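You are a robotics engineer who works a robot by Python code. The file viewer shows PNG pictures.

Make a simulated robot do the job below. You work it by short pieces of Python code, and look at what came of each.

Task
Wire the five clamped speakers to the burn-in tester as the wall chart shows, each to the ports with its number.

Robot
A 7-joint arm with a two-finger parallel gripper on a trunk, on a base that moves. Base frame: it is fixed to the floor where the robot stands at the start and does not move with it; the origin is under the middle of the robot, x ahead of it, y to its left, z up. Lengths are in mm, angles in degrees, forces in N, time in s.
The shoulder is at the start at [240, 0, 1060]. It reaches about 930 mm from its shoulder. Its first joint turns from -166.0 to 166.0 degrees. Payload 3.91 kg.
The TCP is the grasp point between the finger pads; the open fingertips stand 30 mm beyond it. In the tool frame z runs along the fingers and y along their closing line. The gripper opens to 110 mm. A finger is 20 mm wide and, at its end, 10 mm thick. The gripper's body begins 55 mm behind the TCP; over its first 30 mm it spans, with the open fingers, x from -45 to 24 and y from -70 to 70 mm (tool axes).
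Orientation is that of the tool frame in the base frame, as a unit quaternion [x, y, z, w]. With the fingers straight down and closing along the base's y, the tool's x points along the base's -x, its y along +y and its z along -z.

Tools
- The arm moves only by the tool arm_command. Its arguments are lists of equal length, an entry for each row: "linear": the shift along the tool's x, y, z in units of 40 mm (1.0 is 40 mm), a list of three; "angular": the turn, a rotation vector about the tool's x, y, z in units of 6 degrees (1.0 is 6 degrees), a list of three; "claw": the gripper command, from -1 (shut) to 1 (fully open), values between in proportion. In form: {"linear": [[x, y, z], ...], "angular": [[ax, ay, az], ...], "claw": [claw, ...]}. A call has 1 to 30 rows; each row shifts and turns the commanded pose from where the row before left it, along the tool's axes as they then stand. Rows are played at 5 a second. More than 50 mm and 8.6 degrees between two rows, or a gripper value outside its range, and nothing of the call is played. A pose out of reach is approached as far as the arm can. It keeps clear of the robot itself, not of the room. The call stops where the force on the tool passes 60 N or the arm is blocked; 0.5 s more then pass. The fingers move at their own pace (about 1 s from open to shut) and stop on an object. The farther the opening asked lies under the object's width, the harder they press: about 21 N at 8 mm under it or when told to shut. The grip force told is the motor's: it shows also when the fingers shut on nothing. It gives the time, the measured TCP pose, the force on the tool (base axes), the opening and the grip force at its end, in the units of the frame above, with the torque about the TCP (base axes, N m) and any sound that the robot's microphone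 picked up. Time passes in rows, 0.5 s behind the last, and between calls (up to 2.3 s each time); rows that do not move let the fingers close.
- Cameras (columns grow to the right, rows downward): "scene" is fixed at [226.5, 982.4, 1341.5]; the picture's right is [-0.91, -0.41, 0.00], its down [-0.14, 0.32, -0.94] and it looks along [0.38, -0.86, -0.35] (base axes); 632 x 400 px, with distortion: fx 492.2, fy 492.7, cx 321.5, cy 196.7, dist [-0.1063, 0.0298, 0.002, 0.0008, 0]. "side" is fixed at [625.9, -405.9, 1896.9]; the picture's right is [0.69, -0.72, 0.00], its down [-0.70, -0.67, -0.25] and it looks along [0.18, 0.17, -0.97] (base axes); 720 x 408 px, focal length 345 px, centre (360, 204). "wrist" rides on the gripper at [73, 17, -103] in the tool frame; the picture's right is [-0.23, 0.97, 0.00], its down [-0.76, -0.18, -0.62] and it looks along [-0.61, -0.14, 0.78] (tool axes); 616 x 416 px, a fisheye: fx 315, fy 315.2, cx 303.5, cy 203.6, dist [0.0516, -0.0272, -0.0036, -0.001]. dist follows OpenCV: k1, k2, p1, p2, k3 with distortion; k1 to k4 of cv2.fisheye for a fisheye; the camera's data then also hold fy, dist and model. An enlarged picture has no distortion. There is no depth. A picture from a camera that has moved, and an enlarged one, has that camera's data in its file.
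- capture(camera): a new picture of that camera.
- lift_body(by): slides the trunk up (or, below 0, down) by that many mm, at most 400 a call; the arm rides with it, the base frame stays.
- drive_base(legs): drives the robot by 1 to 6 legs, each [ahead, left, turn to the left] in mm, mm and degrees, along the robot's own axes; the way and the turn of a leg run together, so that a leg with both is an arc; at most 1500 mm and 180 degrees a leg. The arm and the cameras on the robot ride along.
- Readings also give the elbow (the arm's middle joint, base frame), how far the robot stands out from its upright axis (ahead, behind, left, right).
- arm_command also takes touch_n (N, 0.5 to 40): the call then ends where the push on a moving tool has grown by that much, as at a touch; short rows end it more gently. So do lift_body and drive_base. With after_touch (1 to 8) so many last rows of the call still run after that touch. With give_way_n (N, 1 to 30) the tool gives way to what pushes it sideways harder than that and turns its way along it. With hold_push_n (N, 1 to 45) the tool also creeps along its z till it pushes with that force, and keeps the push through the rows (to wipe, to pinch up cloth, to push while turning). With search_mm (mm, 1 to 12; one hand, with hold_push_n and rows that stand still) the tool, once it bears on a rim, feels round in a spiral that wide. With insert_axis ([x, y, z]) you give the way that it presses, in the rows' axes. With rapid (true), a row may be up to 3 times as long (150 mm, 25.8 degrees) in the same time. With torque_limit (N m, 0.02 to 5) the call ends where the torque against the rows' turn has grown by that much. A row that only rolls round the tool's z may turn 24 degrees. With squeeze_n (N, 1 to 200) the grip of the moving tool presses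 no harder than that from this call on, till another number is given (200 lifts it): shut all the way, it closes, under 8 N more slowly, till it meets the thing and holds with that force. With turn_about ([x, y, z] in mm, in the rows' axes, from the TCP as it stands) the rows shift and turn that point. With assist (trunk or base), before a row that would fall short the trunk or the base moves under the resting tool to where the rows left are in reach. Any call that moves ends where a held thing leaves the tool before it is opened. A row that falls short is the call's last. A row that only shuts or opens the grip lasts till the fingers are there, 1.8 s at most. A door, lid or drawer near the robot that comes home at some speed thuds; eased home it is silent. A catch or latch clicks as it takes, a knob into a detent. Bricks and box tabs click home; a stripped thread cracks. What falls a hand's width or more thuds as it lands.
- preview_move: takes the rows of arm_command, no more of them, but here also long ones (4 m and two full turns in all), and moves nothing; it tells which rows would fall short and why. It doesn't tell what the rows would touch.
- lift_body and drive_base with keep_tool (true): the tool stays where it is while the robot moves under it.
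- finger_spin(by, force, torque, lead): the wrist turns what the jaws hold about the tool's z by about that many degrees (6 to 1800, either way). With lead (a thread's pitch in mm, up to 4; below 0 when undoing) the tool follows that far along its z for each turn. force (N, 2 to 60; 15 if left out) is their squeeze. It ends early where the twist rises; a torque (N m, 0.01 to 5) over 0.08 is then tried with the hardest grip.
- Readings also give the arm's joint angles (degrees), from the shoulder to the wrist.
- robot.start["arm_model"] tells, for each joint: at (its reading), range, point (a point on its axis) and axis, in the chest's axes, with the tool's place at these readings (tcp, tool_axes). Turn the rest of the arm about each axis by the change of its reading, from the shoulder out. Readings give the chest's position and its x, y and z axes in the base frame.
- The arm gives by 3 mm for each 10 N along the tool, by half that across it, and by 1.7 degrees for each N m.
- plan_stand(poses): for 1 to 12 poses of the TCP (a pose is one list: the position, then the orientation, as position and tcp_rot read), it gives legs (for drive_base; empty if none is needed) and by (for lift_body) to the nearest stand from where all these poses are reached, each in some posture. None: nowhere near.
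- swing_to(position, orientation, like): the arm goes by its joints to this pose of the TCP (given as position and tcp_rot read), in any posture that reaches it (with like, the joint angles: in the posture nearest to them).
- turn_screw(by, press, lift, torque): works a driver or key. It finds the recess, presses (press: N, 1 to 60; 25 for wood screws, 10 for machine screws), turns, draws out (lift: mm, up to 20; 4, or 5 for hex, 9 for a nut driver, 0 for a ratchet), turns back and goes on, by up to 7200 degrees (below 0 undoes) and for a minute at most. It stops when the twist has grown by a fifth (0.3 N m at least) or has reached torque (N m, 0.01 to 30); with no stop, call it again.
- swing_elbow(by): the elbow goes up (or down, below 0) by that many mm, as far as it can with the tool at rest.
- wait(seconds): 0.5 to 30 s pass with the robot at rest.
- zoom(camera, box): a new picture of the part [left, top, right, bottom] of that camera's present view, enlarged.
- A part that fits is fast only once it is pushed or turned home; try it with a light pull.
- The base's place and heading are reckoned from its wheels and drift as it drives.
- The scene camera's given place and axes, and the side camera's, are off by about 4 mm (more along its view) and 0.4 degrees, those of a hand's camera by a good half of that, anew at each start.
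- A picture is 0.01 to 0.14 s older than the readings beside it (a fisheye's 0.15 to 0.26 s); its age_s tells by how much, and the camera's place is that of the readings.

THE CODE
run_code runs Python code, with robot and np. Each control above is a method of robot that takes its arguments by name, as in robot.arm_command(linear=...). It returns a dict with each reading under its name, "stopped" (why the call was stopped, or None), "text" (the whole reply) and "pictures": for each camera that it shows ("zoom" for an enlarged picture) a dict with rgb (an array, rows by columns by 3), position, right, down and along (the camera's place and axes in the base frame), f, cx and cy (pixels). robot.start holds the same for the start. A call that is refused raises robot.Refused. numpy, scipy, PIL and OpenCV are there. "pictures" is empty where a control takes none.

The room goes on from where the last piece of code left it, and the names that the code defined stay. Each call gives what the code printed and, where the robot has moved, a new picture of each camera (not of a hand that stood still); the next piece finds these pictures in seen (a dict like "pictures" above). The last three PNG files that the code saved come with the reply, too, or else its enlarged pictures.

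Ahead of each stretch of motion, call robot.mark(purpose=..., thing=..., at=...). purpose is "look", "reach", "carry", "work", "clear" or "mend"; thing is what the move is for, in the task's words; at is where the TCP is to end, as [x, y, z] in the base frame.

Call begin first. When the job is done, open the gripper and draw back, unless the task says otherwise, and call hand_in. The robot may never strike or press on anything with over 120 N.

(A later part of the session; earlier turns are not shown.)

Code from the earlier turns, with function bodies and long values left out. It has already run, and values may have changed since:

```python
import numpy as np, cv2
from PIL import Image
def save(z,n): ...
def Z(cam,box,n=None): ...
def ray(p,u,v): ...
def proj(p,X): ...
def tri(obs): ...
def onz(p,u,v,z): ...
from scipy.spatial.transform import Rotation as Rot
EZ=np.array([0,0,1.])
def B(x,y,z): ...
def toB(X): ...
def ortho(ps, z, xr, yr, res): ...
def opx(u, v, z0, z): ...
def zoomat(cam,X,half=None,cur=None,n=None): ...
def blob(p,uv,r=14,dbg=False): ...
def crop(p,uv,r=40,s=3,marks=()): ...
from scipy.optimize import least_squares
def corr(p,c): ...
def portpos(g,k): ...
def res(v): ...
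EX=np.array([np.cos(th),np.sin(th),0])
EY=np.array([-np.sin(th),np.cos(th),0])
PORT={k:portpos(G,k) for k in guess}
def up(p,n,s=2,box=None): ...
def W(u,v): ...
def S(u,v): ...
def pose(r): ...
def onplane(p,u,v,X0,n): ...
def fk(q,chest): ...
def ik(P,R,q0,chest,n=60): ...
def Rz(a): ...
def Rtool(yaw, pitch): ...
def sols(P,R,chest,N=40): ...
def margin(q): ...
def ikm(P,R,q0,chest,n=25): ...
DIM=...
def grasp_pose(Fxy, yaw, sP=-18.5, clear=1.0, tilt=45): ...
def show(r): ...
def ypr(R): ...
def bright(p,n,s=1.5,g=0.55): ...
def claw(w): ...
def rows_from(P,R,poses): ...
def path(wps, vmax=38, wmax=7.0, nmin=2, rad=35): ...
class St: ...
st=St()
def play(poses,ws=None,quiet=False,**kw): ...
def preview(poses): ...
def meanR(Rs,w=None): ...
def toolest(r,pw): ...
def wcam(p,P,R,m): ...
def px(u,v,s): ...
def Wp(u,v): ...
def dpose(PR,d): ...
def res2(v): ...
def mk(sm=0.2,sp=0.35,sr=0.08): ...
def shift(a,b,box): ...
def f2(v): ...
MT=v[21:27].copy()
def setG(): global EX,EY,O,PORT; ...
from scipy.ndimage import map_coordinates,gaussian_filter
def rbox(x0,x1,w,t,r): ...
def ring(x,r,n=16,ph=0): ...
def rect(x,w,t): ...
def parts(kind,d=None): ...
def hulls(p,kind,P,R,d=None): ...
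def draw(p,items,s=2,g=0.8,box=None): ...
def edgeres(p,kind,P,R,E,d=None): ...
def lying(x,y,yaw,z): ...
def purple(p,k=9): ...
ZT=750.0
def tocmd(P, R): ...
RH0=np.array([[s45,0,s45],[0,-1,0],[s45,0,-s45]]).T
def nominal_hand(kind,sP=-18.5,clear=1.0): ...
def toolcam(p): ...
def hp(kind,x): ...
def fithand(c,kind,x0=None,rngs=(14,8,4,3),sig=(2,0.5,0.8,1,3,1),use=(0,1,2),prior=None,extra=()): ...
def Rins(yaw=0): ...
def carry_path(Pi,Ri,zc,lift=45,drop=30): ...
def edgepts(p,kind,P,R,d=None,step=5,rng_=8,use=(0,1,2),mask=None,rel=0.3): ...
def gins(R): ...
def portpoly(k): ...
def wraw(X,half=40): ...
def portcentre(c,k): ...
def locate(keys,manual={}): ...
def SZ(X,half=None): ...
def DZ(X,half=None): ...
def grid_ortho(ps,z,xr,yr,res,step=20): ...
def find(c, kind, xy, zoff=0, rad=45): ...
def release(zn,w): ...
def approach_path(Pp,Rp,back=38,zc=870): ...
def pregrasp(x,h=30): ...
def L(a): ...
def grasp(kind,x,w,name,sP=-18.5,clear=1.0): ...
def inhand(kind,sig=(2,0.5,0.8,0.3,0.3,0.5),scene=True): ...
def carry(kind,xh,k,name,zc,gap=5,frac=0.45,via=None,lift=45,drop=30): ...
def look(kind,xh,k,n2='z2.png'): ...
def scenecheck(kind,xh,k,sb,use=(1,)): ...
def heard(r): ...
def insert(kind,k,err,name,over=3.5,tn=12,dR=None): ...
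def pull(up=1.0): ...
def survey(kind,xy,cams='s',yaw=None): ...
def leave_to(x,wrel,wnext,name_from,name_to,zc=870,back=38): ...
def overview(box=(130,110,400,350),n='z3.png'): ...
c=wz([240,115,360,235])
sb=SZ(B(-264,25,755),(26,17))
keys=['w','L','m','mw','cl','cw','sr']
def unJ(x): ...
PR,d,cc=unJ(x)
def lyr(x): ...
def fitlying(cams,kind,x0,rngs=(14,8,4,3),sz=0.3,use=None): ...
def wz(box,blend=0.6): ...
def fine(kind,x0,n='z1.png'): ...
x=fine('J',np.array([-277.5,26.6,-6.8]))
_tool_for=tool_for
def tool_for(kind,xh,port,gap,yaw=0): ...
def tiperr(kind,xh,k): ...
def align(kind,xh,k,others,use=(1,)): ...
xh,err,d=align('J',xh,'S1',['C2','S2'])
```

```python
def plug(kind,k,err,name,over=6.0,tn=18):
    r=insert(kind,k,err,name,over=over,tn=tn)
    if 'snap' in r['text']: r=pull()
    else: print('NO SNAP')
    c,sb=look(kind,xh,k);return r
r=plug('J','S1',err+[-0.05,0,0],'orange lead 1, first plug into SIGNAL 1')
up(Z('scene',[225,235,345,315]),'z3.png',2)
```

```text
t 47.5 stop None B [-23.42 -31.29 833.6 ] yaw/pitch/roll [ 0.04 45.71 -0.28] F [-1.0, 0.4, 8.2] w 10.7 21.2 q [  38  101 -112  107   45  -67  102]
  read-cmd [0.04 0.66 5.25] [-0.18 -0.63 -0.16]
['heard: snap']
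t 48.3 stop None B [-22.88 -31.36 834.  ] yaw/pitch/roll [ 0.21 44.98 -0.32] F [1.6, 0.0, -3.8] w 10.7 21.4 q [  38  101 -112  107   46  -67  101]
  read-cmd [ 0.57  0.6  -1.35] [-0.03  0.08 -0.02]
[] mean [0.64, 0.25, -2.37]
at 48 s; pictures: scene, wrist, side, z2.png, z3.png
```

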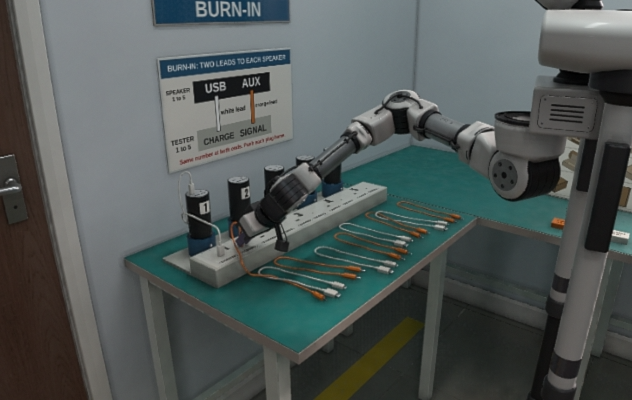

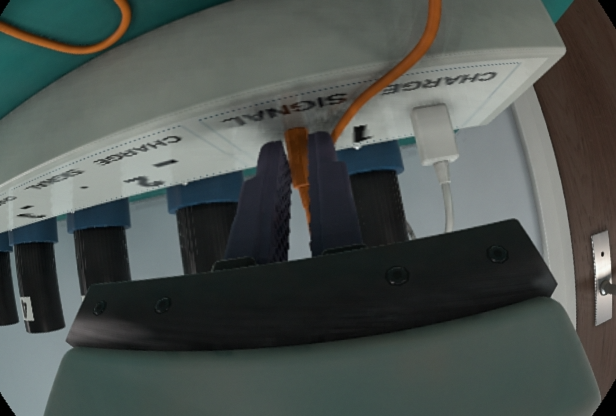

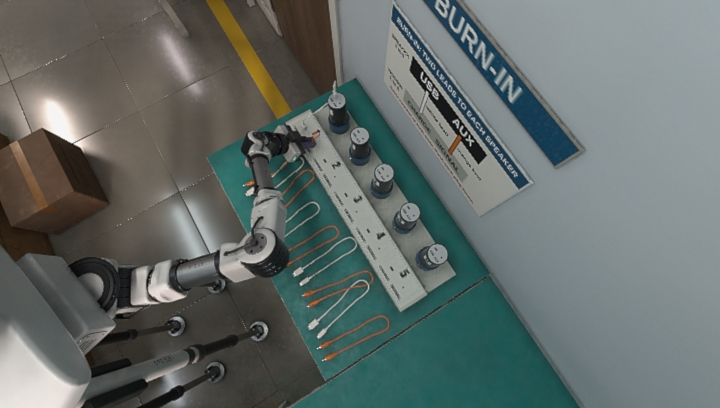

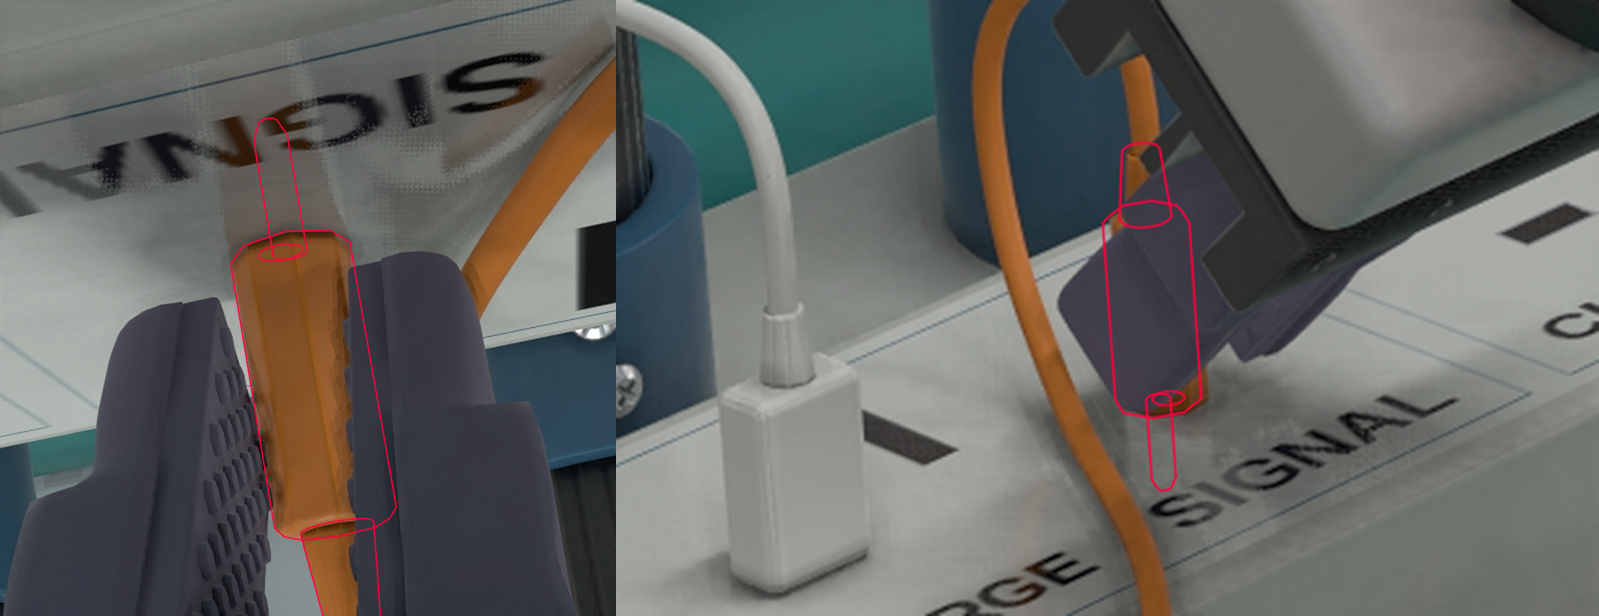

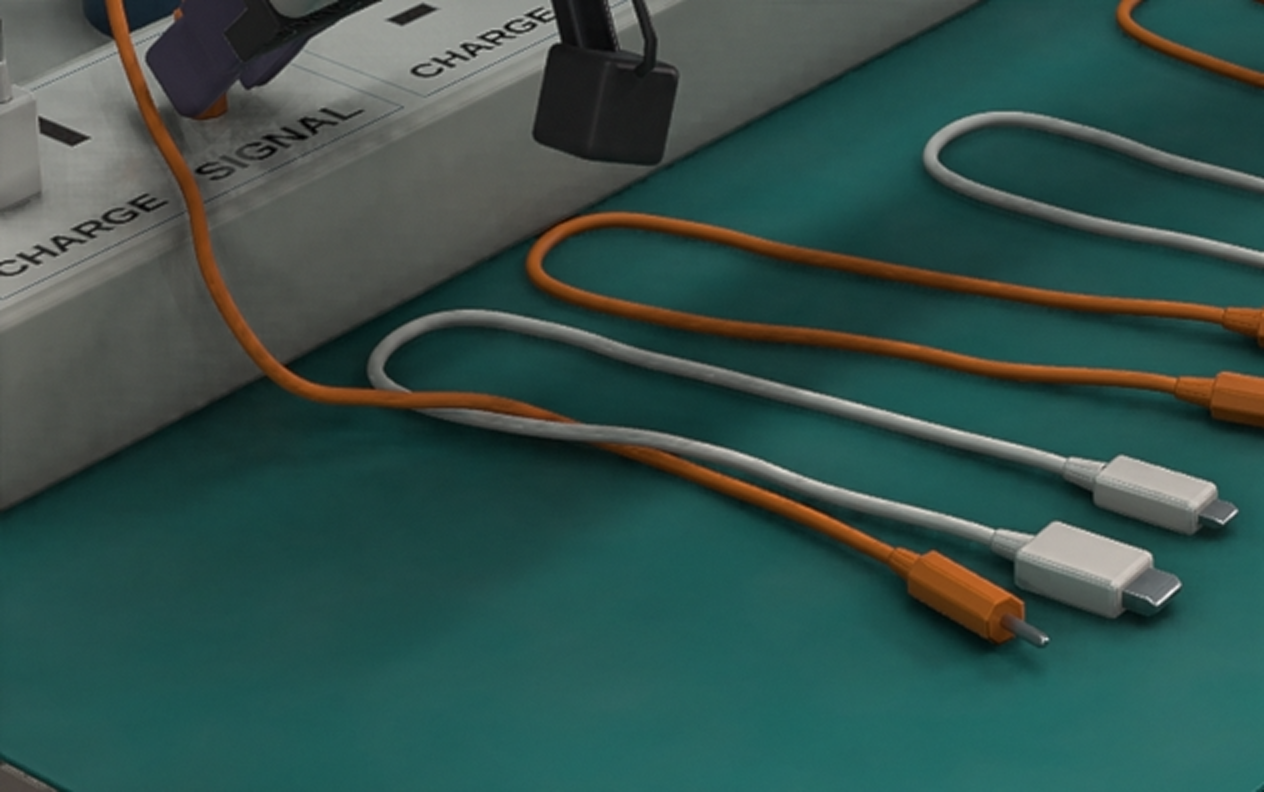

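```python
xJ,im1=survey('J',(-252,-12));xA,im2=survey('A',(-268,-56));Image.fromarray(np.hstack([im1,im2])).save('z2.png')
r=leave_to(xA,21,29,'orange lead 1, first plug','white lead 2, USB-A plug (to unhook it)',zc=870)
x=fine('A',xA);overview()
```

```text
J at [-266.93  -27.21   -7.73  755.74    0.55] 0.12 83
Traceback (most recent call last):
  File "code43", line 2, in <module>
    xJ,im1=survey('J',(-252,-12));xA,im2=survey('A',(-268,-56));Image.fromarray(np.hstack([im1,im2])).save('z2.png')
           ~~~~~~^^^^^^^^^^^^^^^^
  File "code38", line 10, in survey
    u,v=proj(k,B(x[0]+12,x[1],755))[0];ims.append(cv2.resize(draw(k,[(kind,*lying(*x))],2,box=(u-130,v-90,u+130,v+90)),(520,360)))
                                                                            ~~~~~^^^^
TypeError: lying() takes 4 positional arguments but 5 were given
at 48 s; pictures: 171_zoom.png
```

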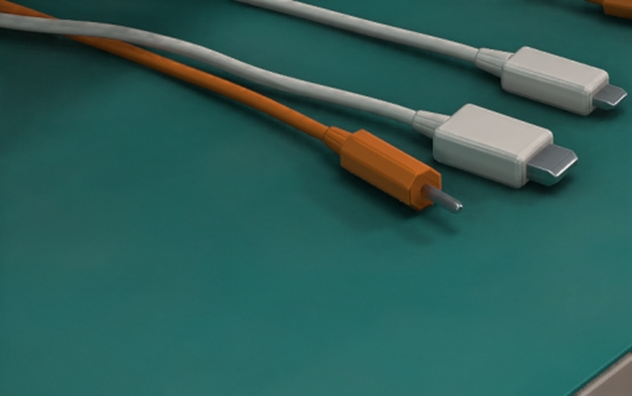

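```python
def survey(kind,xy,cams='s',rad=25):
    X=B(xy[0],xy[1],755);cs=[]
    if 'd' in cams: cs.append(DZ(X))
    if 's' in cams: cs.append(SZ(X,(36,23)))
    x0=find(cs[0],kind,np.array(xy,float),rad=rad)
    x,e,n=fitlying(cs,kind,x0,rngs=(8,5,3,2),sz=0.05);print(kind,'at',x,round(e,2),n)
    ims=[]
    for k in cs:
        u,v=proj(k,B(x[0]+12,x[1],755))[0];ims.append(cv2.resize(draw(k,[(kind,*lyr(x))],2,box=(u-130,v-90,u+130,v+90)),(520,360)))
    return x,np.hstack(ims)
xJ,im1=survey('J',(-252,-28));xA,im2=survey('A',(-268,-60));xC,im3=survey('C',(-260,-100));Image.fromarray(np.hstack([im1,im2,im3])).save('z2.png')
def fingers_poly(x,w,sP=-18.5):
    # footprint of the finger ends below 12 mm, bench coordinates
    a=np.radians(x[2]);t=np.array([np.cos(a),np.sin(a)]);n=np.array([-t[1],t[0]]);c=np.array(x[:2])-sP*t;out=[]
    for sg in(1,-1): out.append(np.array([B(*(c+u*t+sg*v*n),756) for u,v in[(-11,w/2),(11,w/2),(11,w/2+10),(-11,w/2+10)]]))
    return out
def plan_view(items,xr,yr,cams='s',res=0.25,z=756,n='z1.png'):
    ps=[]
    for X in [B(a,b,z) for a in np.arange(xr[0]+25,xr[1],55) for b in np.arange(yr[0]+30,yr[1],70)]:
        ps.append(SZ(X) if cams=='s' else DZ(X))
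    im=grid_ortho(ps,z,xr,yr,res)
    for P in items:
        b=np.array([toB(p) for p in P]);cv2.polylines(im,[np.round(np.stack([(yr[1]-b[:,1])/res,(xr[1]-b[:,0])/res],1)).astype(np.int32)],True,(255,0,255),1)
    Image.fromarray(im).save(n)
plan_view(fingers_poly(xA,26),(-320,-40),(-140,80),res=0.3,z=753)
```

```text
J at [-266.98  -27.25   -7.67  755.74    0.71] 0.09 83
A at [-280.46  -57.58    5.69  755.     -0.04] 0.14 115
C at [-273.3   -94.3     5.64  754.5    15.22] 0.54 88
at 48 s; pictures: z2.png, z1.png
```

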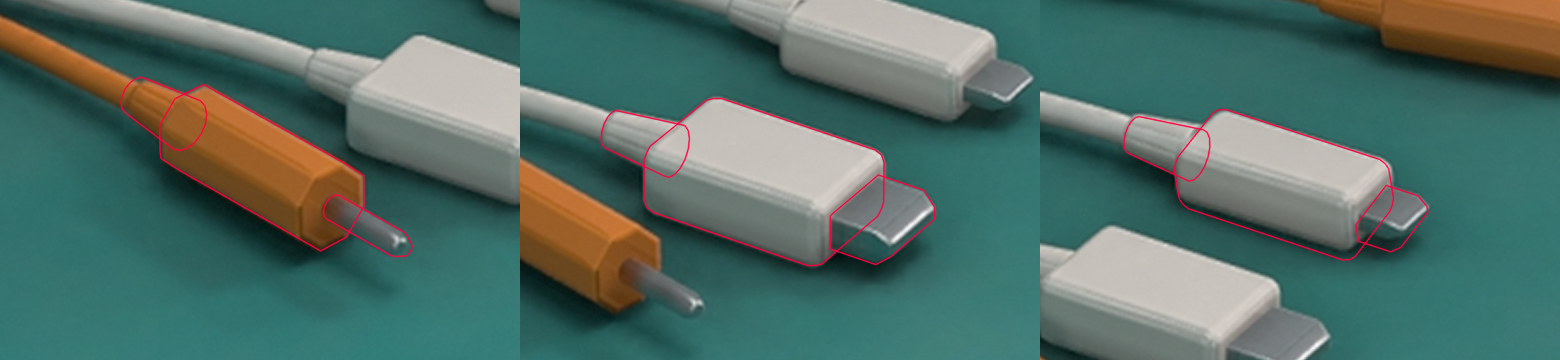

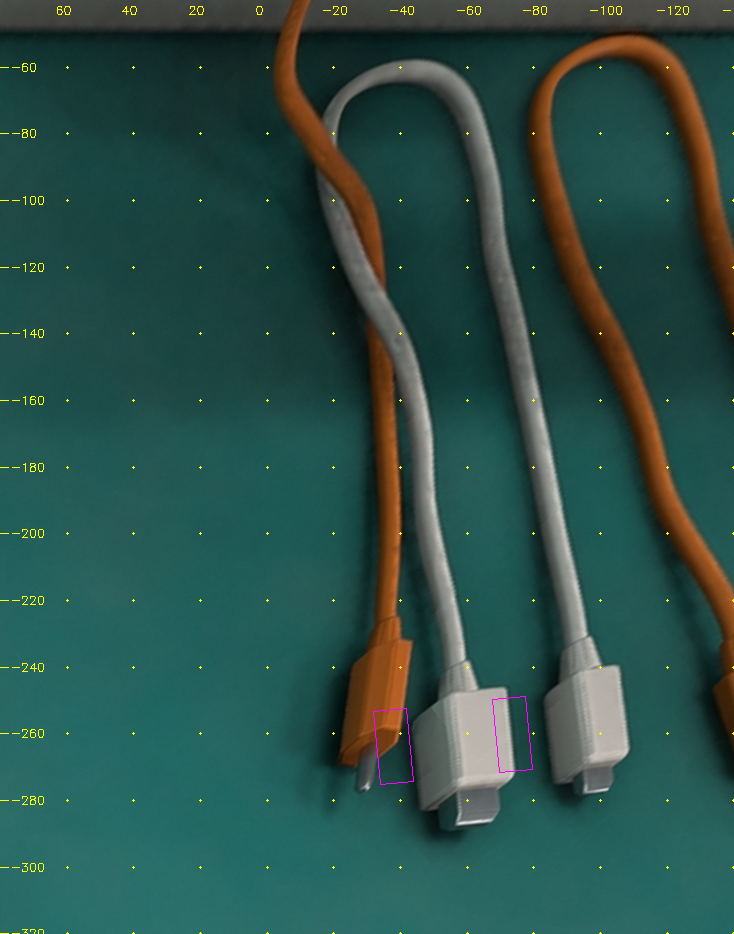

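```python
xA2=xA.copy();xA2[0]-=6.5*np.cos(np.radians(xA[2]));xA2[1]-=6.5*np.sin(np.radians(xA[2]))+0.7
r=leave_to(xA2,21,23,'orange lead 1, first plug','white lead 2, USB-A plug (to unhook it)',zc=870)
x=fine('A',xA);overview()
c=wz([200,100,380,260]);xj,e,n=fitlying([c],'J',xJ);print(xj,e,n)
Image.fromarray(draw(c,[('A',*lyr(x)),('J',*lyr(xj))]+fingers_poly([x[0],x[1]-0.7,x[2]],23,-12),2)).save('z1.png')
```

```text
released 20.9 [0.2, 0.0, 0.9] []
t 53.1 stop None B [-254.72  -56.11  809.2 ] yaw/pitch/roll [  5.16 -45.03  -0.38] F [-0.3, -0.1, 0.8] w 23.0 0.0 q [  40   88 -103   95  127  -97   63]
  read-cmd [-0.27 -0.42 -0.08] [-0.26  0.07 -0.26]
[]
fine [-280.16  -57.85    5.85  754.97    2.96] 0.41 241 moved [ 0.31 -0.26  0.16]
[-267.6   -25.97   -9.77  755.74   -2.23] 0.10255267194535023 37
at 53 s; pictures: scene, wrist, side, z3.png, z1.png
```

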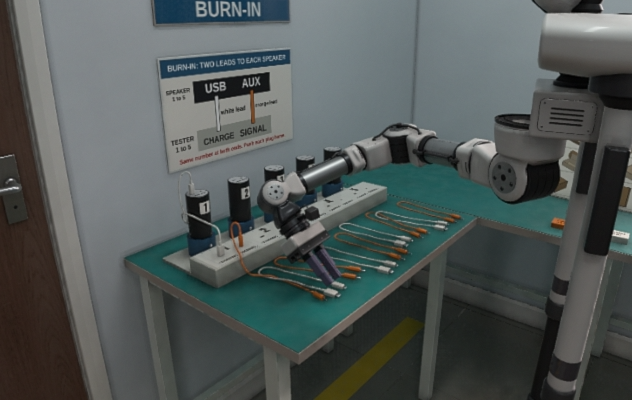

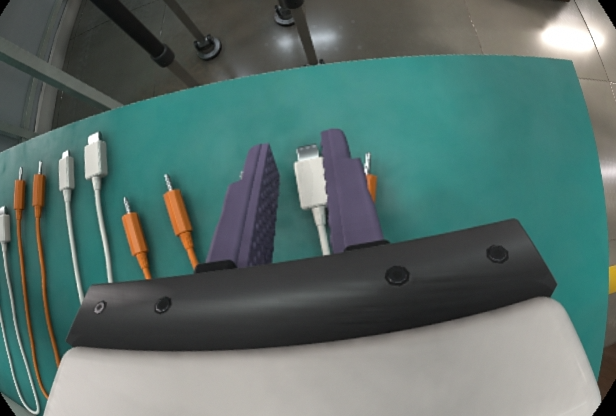

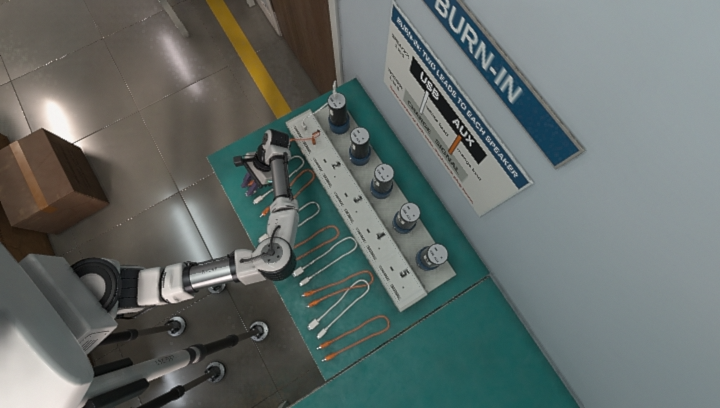

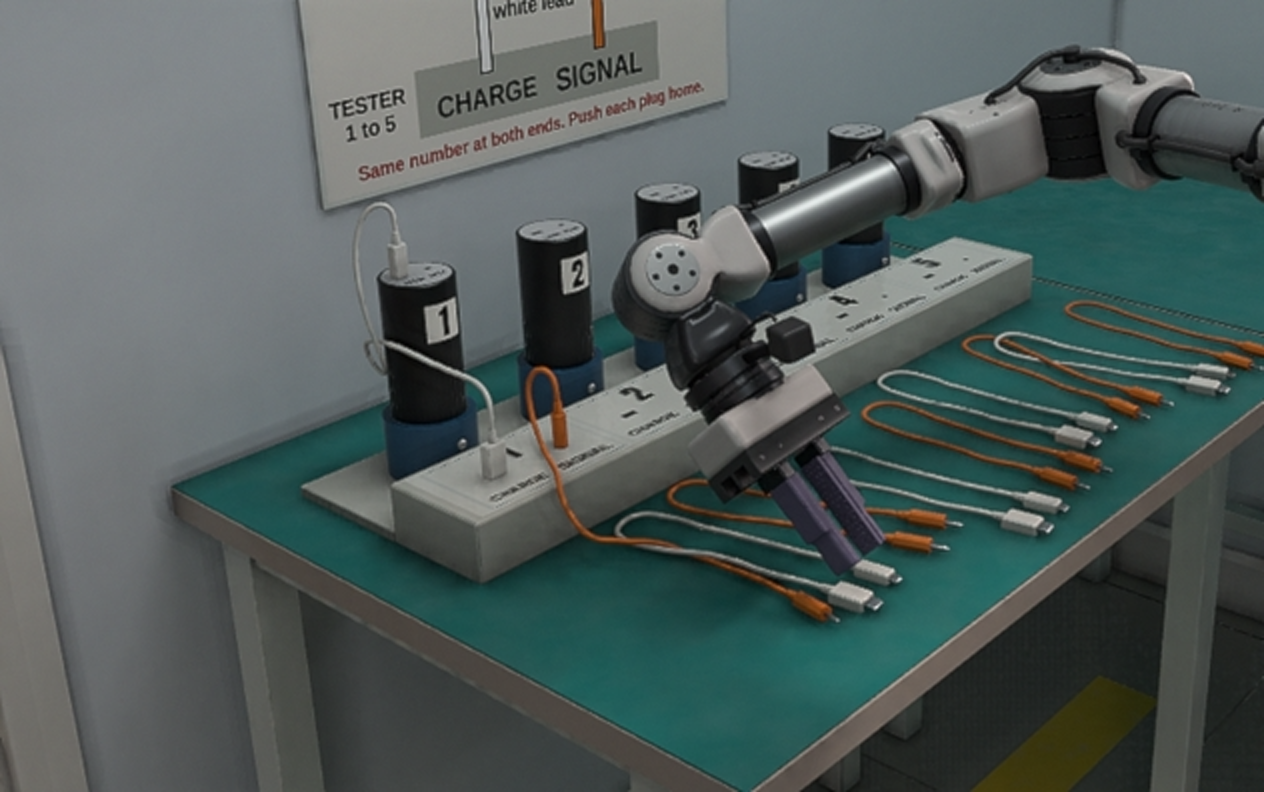

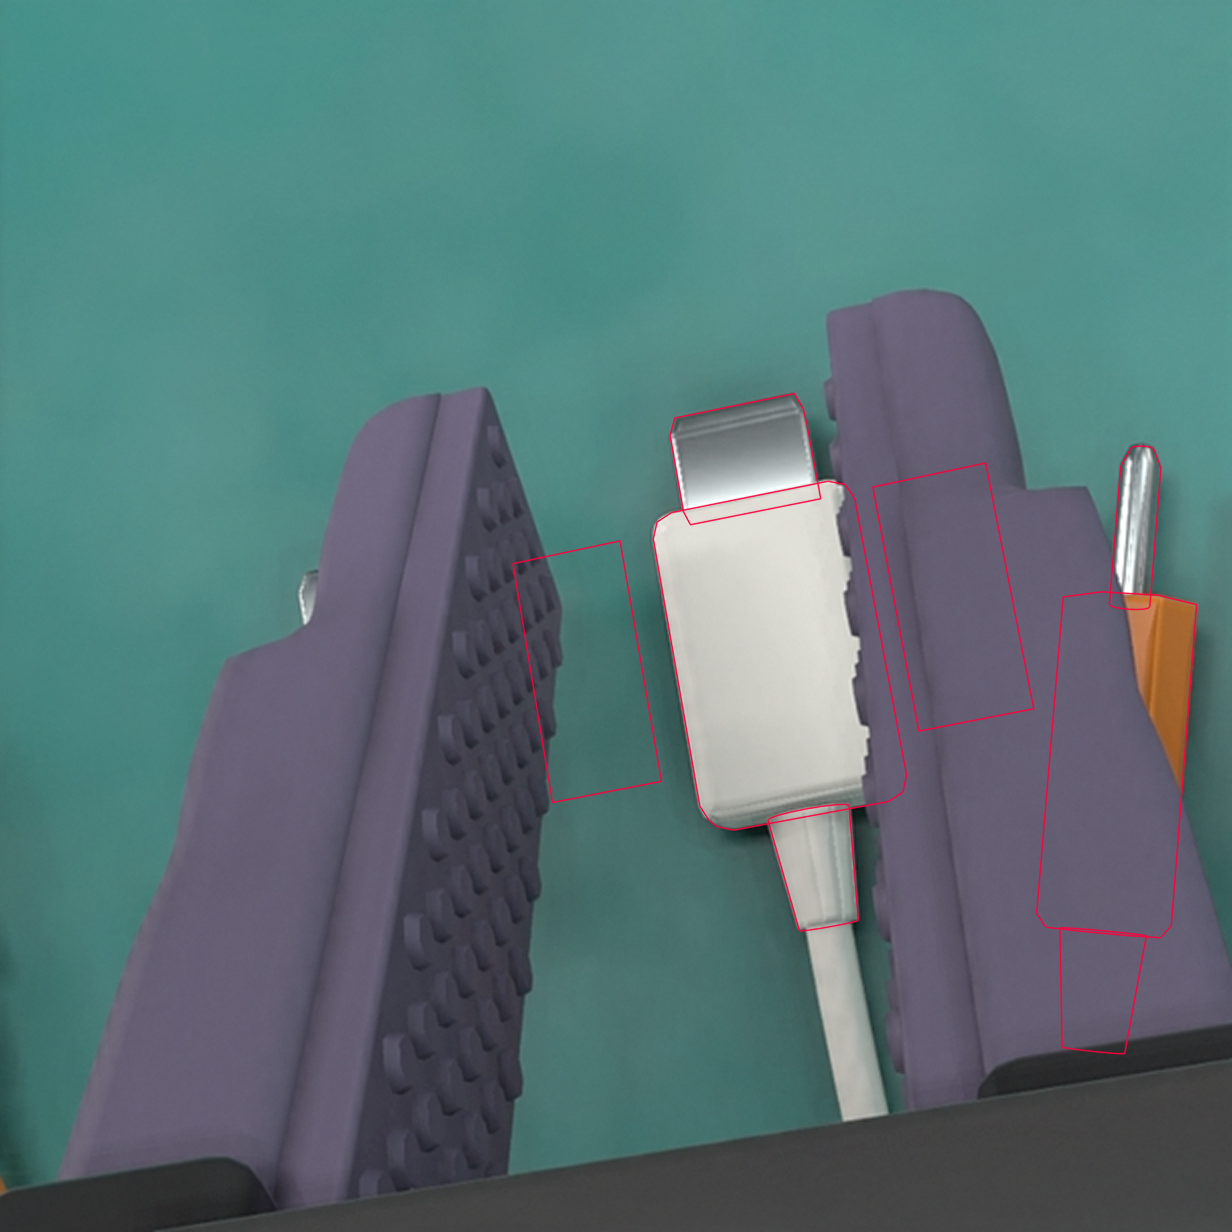

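```python
xg=x.copy();xg[1]-=0.3
r=grasp('A',xg,23,'white lead 2, USB-A plug (to unhook it)',sP=-12,clear=1.2)
if not r['stopped'] and 15.5<r['gripper_width']<18.5:
    zc0=st.P[2];Pd,Rd=grasp_pose(B(-276,22,0),-10,sP=-12);Pd[2]=zc0+0.5
    robot.mark(purpose='carry',thing='white lead 2, USB-A plug over the orange lead',at=L(Pd))
    ps=path([(st.P,st.R),(st.P+[0,0,36],st.R),(Pd+[0,0,36],Rd),(Pd,Rd)],vmax=20,rad=22)
    r=play(ps+[ps[-1]]*2,0)
overview((200,200,400,350))
```

```text
move [ -0.     0.51 -30.1 ]
t 55.6 stop None B [-254.12  -56.06  780.3 ] yaw/pitch/roll [  6.33 -45.18   0.35] F [-0.3, -0.6, 0.0] w 16.9 21.1 q [  39   86 -105   94  125  -96   61]
  read-cmd [ 0.34 -0.87  1.12] [-0.01  0.16  0.05]
t 57.9 stop None B [-249.92   17.13  780.  ] yaw/pitch/roll [-10.1  -44.78   0.  ] F [0.1, -0.6, -0.4] w 16.9 20.5 q [  34   84 -103   90  128  -86   75]
  read-cmd [ 0.34 -0.33  0.32] [-0.09 -0.2  -0.1 ]
at 58 s; pictures: scene, wrist, side, z3.png
```

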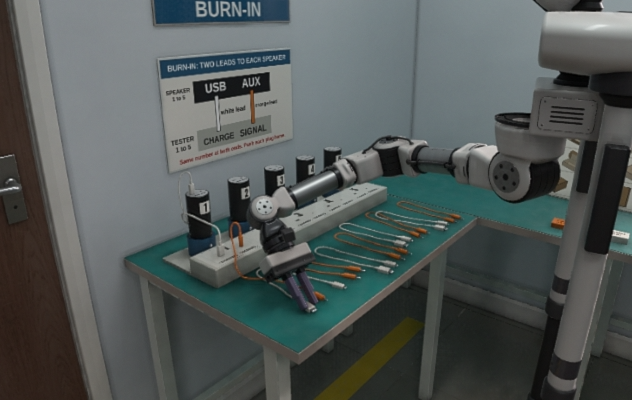

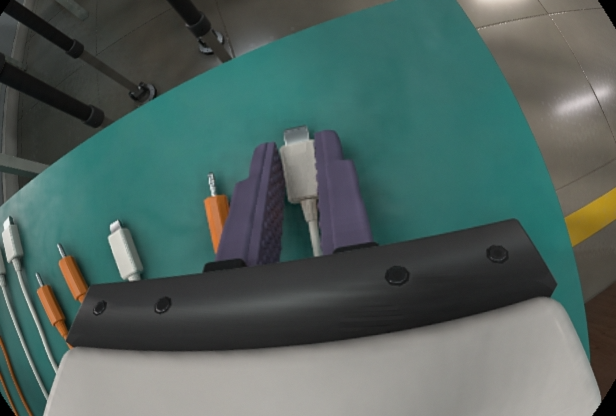

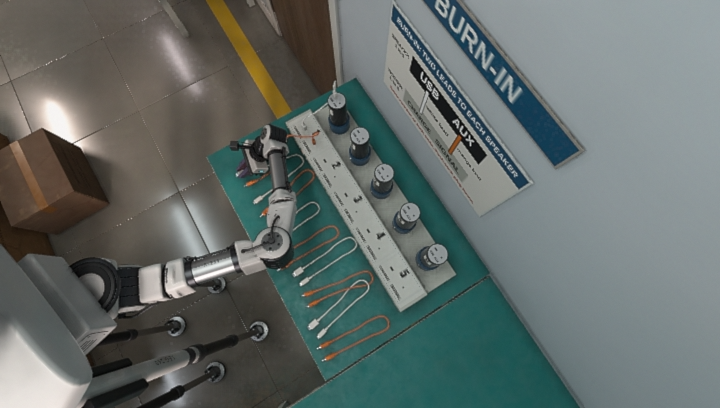

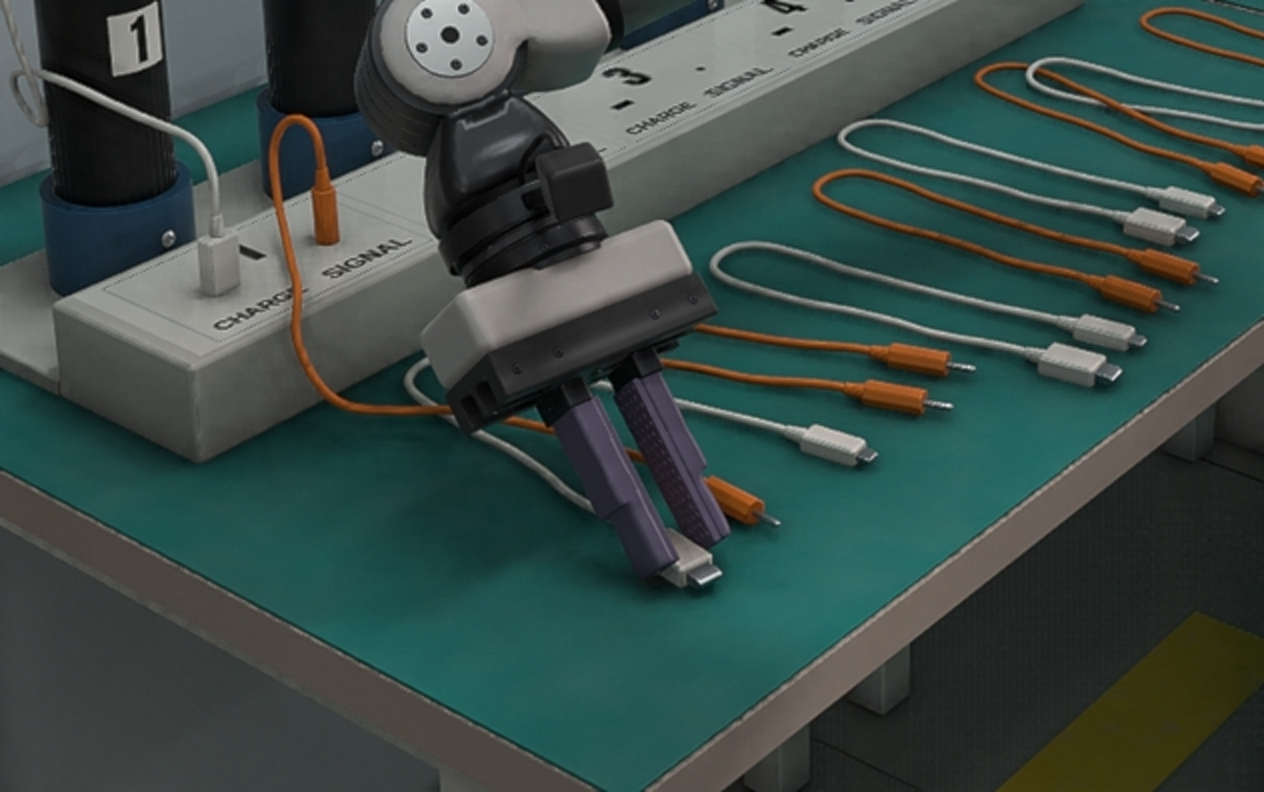

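```python
def hop_to(x,wrel,wnext,name_from,name_to):
    Pp,Rp,Pg=pregrasp(x)
    robot.mark(purpose='clear',thing=name_from,at=L(st.P+[0,0,30]))
    r=play([(st.P,st.R)]*2,wrel,quiet=True);print('released',r['gripper_width'])
    robot.mark(purpose='reach',thing=name_to,at=L(Pg))
    A=st.P.copy();A[2]=Pp[2]+3
    ps=path([(st.P,st.R),(A,st.R),(Pp,Rp)],vmax=20,rad=14)
    return play(ps+[ps[-1]]*3,[wrel]*3+[wnext]*len(ps))
xJ=np.array([-267.2,-26.8,-8])
r=hop_to(xJ,26,23,'white lead 2, USB-A plug','orange lead 1, second plug')
x=fine('J',xJ);overview((200,200,400,350))
```

```text
released 25.8
t 61.0 stop None B [-234.43  -31.85  810.  ] yaw/pitch/roll [ -7.92 -44.98   0.1 ] F [0.1, 1.0, 0.1] w 22.8 0.1 q [  40   87 -102   92  130  -92   71]
  read-cmd [ 0.44 -0.5   0.72] [ 0.06 -0.04  0.01]
fine [-268.18  -26.74   -5.6   755.82    7.13] 0.13 245 moved [-0.98  0.06  2.4 ]
at 61 s; pictures: scene, wrist, side, z1.png, z3.png
```

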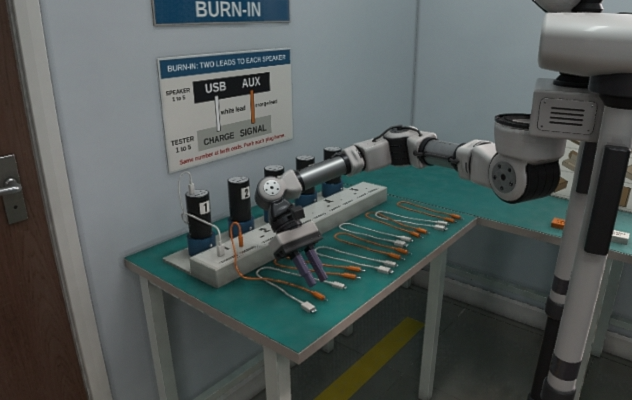

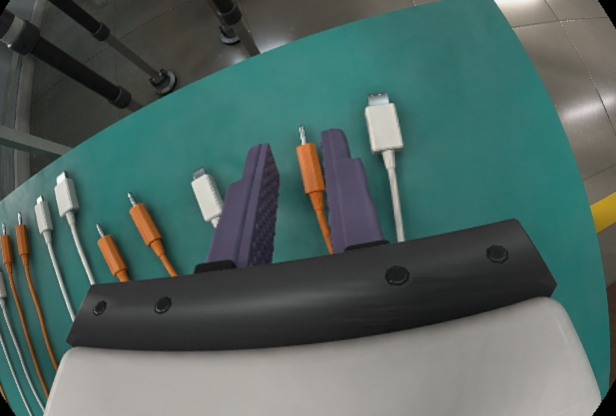

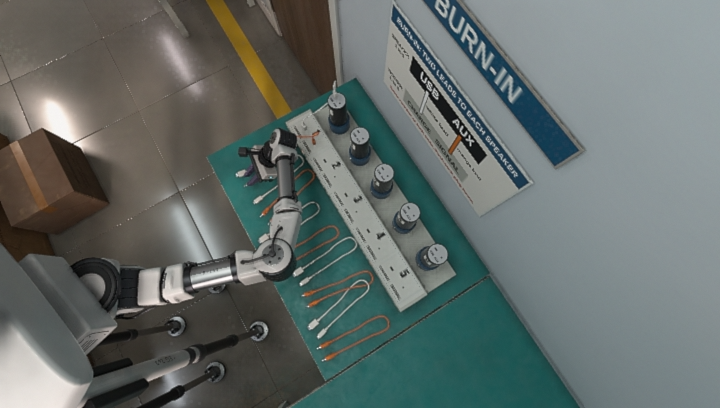

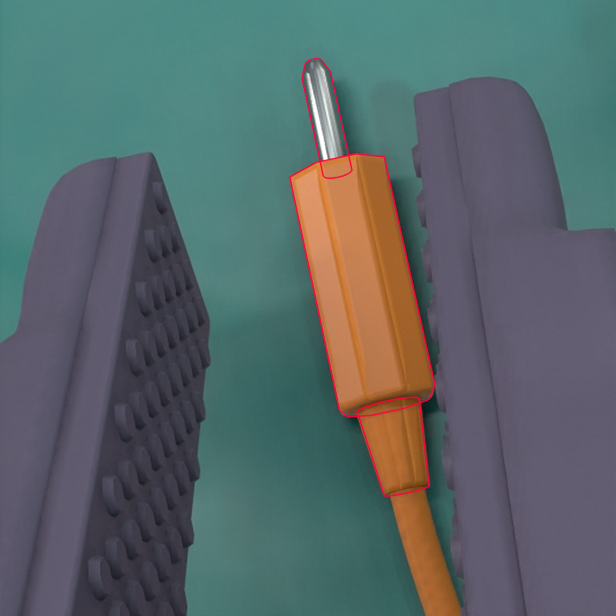

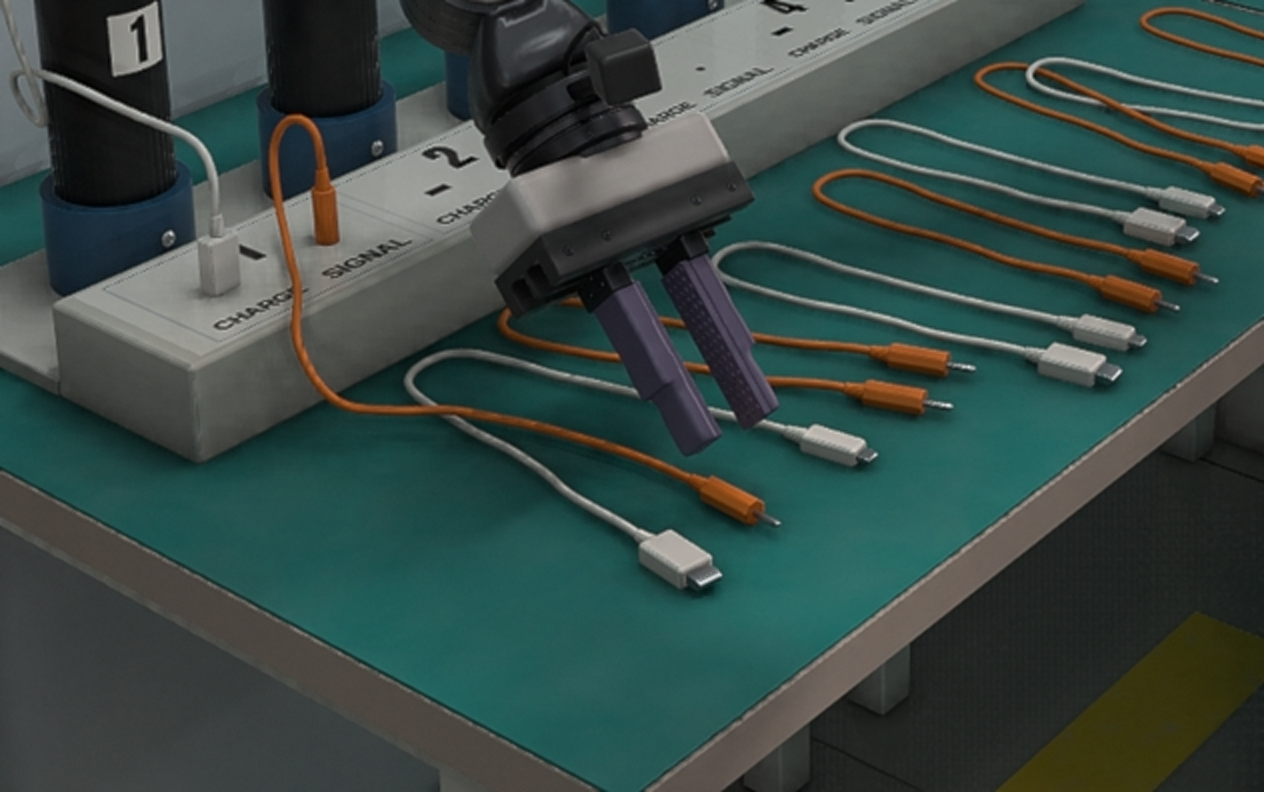

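```python
def inhand(kind,roll=0):
    c=wz([240,95,360,215]);sig=(2,0.5,0.8,20 if kind=='J' else 2,0.3,0.5)
    xh,e,n=fithand(c,kind,x0=[0.5,0,0,roll if kind=='J' else 0,0,0],sig=sig)
    Ph,Rh=hp(kind,xh);Pw,Rw=st.Pa+st.Ra@Ph,st.Ra@Rh
    a=draw(toolcam(c),[(kind,Ph,Rh)],1)
    sb=SZ(Pw-8*Rw[:,0],(26,17));b=draw(sb,[(kind,Pw,Rw)],1);b=cv2.resize(b,None,fx=616/b.shape[0],fy=616/b.shape[0],interpolation=cv2.INTER_CUBIC)
    Image.fromarray(np.hstack([a,b[:616]])).save('z2.png');print('inhand',xh,round(e,2),n,'plug',toB(Pw),'tool',ypr(st.Ra))
    ok=e<0.8 and n>120 and abs(Pw[2]-ZT-DIM[kind]['t']/2)<2.5 and abs(xh[0])<3 and abs(st.r['gripper_width']-DIM[kind]['w']+0.7)<1.2
    return xh,ok
r=grasp('J',x,23,'orange lead 1, second plug',clear=0.6)
xh,ok=inhand('J',x[4])
if ok:
    r=carry('J',xh,'A1','orange lead 1, second plug to speaker 1 AUX',975,frac=0.45)
    xh,err,d=align('J',xh,'A1',['U2','A2']);overview((130,90,370,310))
```

```text
move [ -1.54   1.76 -30.62]
t 63.5 stop None B [-234.46  -29.78  777.6 ] yaw/pitch/roll [ -5.23 -45.03   0.19] F [-0.4, -0.5, -0.5] w 10.6 21.3 q [  38   85 -105   89  127  -91   68]
  read-cmd [ 1.96 -0.2  -1.06] [ 0.1  -0.13  0.29]
inhand [ 1.15  0.09  0.55  1.29  0.   -0.58] 1.03 229 plug [-268.54  -26.51  755.38] tool [ -5.23 -45.02   0.1 ]
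at 64 s; pictures: scene, wrist, side, z2.png
```

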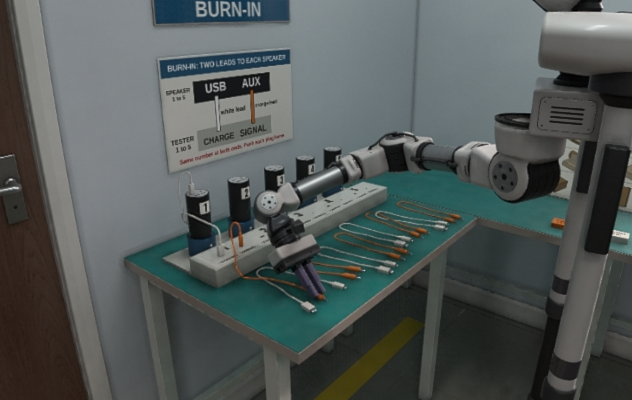

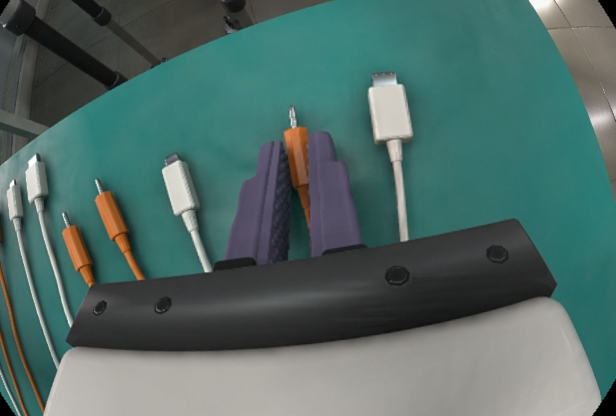

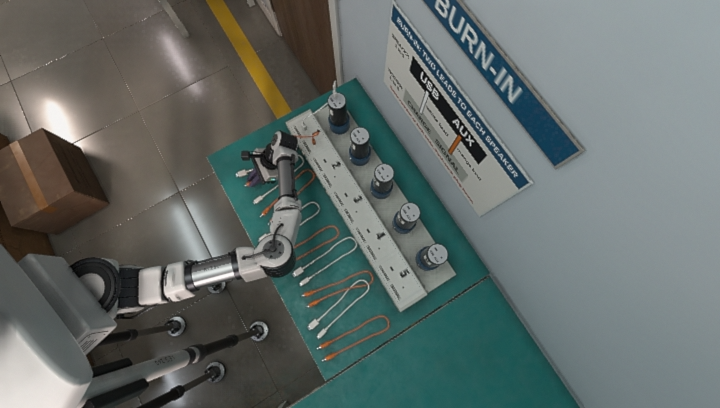

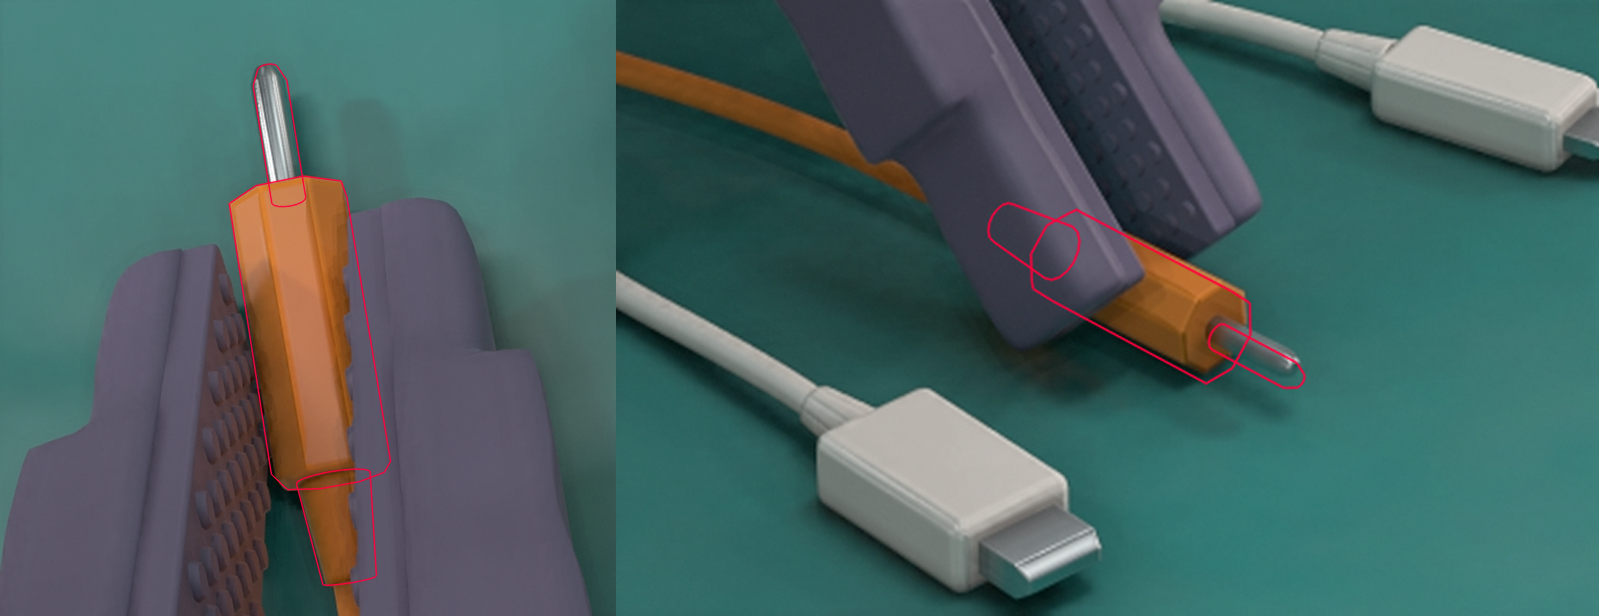

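```python
def intool(cam):
    q=dict(cam);q['position']=st.Ra.T@(cam['position']-st.Pa)
    for k in('right','down','along'): q[k]=st.Ra.T@cam[k]
    return q
def fithand2(c,sb,kind,x0,sig,rngs=(10,6,4,3),use_s=(0,1),so=4.0):
    cs=[toolcam(c),intool(sb)];ms=[purple(cs[0],11),purple(cs[1],7)];x=np.r_[x0,0,0];pr=x.copy()
    def cc(x): q=dict(cs[1]);q['cx']=cs[1]['cx']+x[6];q['cy']=cs[1]['cy']+x[7];return [cs[0],q]
    for k in cs: k['_sm']=gaussian_filter(k['rgb'].astype(float),(0.8,0.8,0))
    for rg in rngs:
        Es=[edgepts(k,kind,*hp(kind,x[:6]),step=3,rng_=rg,mask=m,use=u,rel=0.45) for k,m,u in zip(cc(x),ms,((0,1,2),use_s))]
        f=lambda x:np.r_[np.concatenate([edgeres(k,kind,*hp(kind,x[:6]),E) for k,E in zip(cc(x),Es)])*0.35,(x-pr)/np.r_[sig,so,so]]
        s=least_squares(f,x,loss='soft_l1',f_scale=0.4);x=s.x
    a=draw(cs[0],[(kind,*hp(kind,x[:6]))],1);b=draw(cc(x)[1],[(kind,*hp(kind,x[:6]))],1);b=cv2.resize(b,None,fx=616/b.shape[0],fy=616/b.shape[0],interpolation=cv2.INTER_CUBIC)
    return x,np.median(np.abs(s.fun))/0.35,[len(E) for E in Es],np.hstack([a,b[:616]])
c=wz([240,95,360,215]);sb=SZ(B(-262,-27,756),(26,17))
x2,e,n,im=fithand2(c,sb,'J',xh,(2,0.5,1,20,3,1));print(x2,e,n);Image.fromarray(im).save('z1.png')
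for sp in (0.3,3): print(fithand(c,'J',x0=xh,sig=(2,0.5,1,20,sp,1),rngs=(6,4,3)))
```

```text
[ 0.98  0.05  1.06  4.21 -0.99 -0.24 -2.05 -3.46] 0.4598569892850736 [243, 81]
(array([ 1.09,  0.09,  0.69,  2.84, -0.06, -0.24]), np.float64(0.6656414658715968), 244)
(array([ 1.16,  0.11,  0.57,  2.81, -0.52, -0.3 ]), np.float64(0.642459484414772), 245)
at 64 s; pictures: z1.png
```

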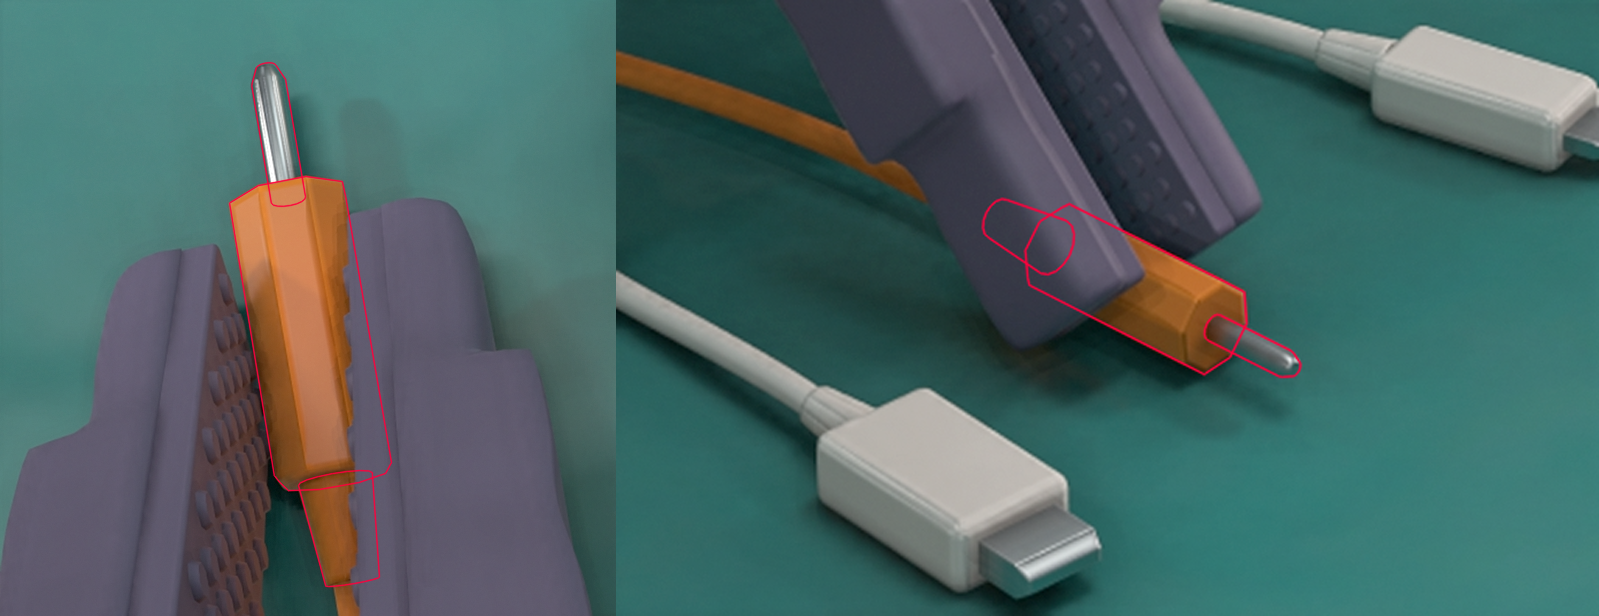

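```python
xh=np.array([1.0,0.07,0.9,3.5,-0.7,-0.25])
r=carry('J',xh,'A1','orange lead 1, second plug to speaker 1 AUX',975,frac=0.45)
xh,err,d=align('J',xh,'A1',['U2','A2']);overview((130,90,370,310))
```

```text
t 67.6 stop None B [ 97.71 -13.35 977.3 ] yaw/pitch/roll [ 0.67 45.48 -0.58] F [0.4, 0.6, -0.3] w 10.6 21.0 q [ 32 104 -98  80  62 -66  72]
  read-cmd [-0.28 -0.1   0.55] [-0.08  0.24  0.26]
A1 area 1.0 dpx [-5.51  4.67]
U2 area 0.91 dpx [-0.17  2.05]
A2 area 1.01 dpx [-0.29  1.23]
pose corr [-0.45  0.47 -0.01] [-0.02  0.02  0.02] res [ 0.3 -0.1 -0.7 -0.2  0.4  0.3]
inhand now [ 0.99  0.11  0.91  6.25 -0.74 -0.09] 0.18 217
tip err [-0.97  0.33  4.8 ] lean ex,ey / yaw [-0.17 -0.38 -6.02]
scene: port px [ 0.67 -0.2 ] area 0.62 depth shift along wrist ray [-0.59 -0.01] 45
at 68 s; pictures: scene, wrist, side, z1.png, z3.png
```

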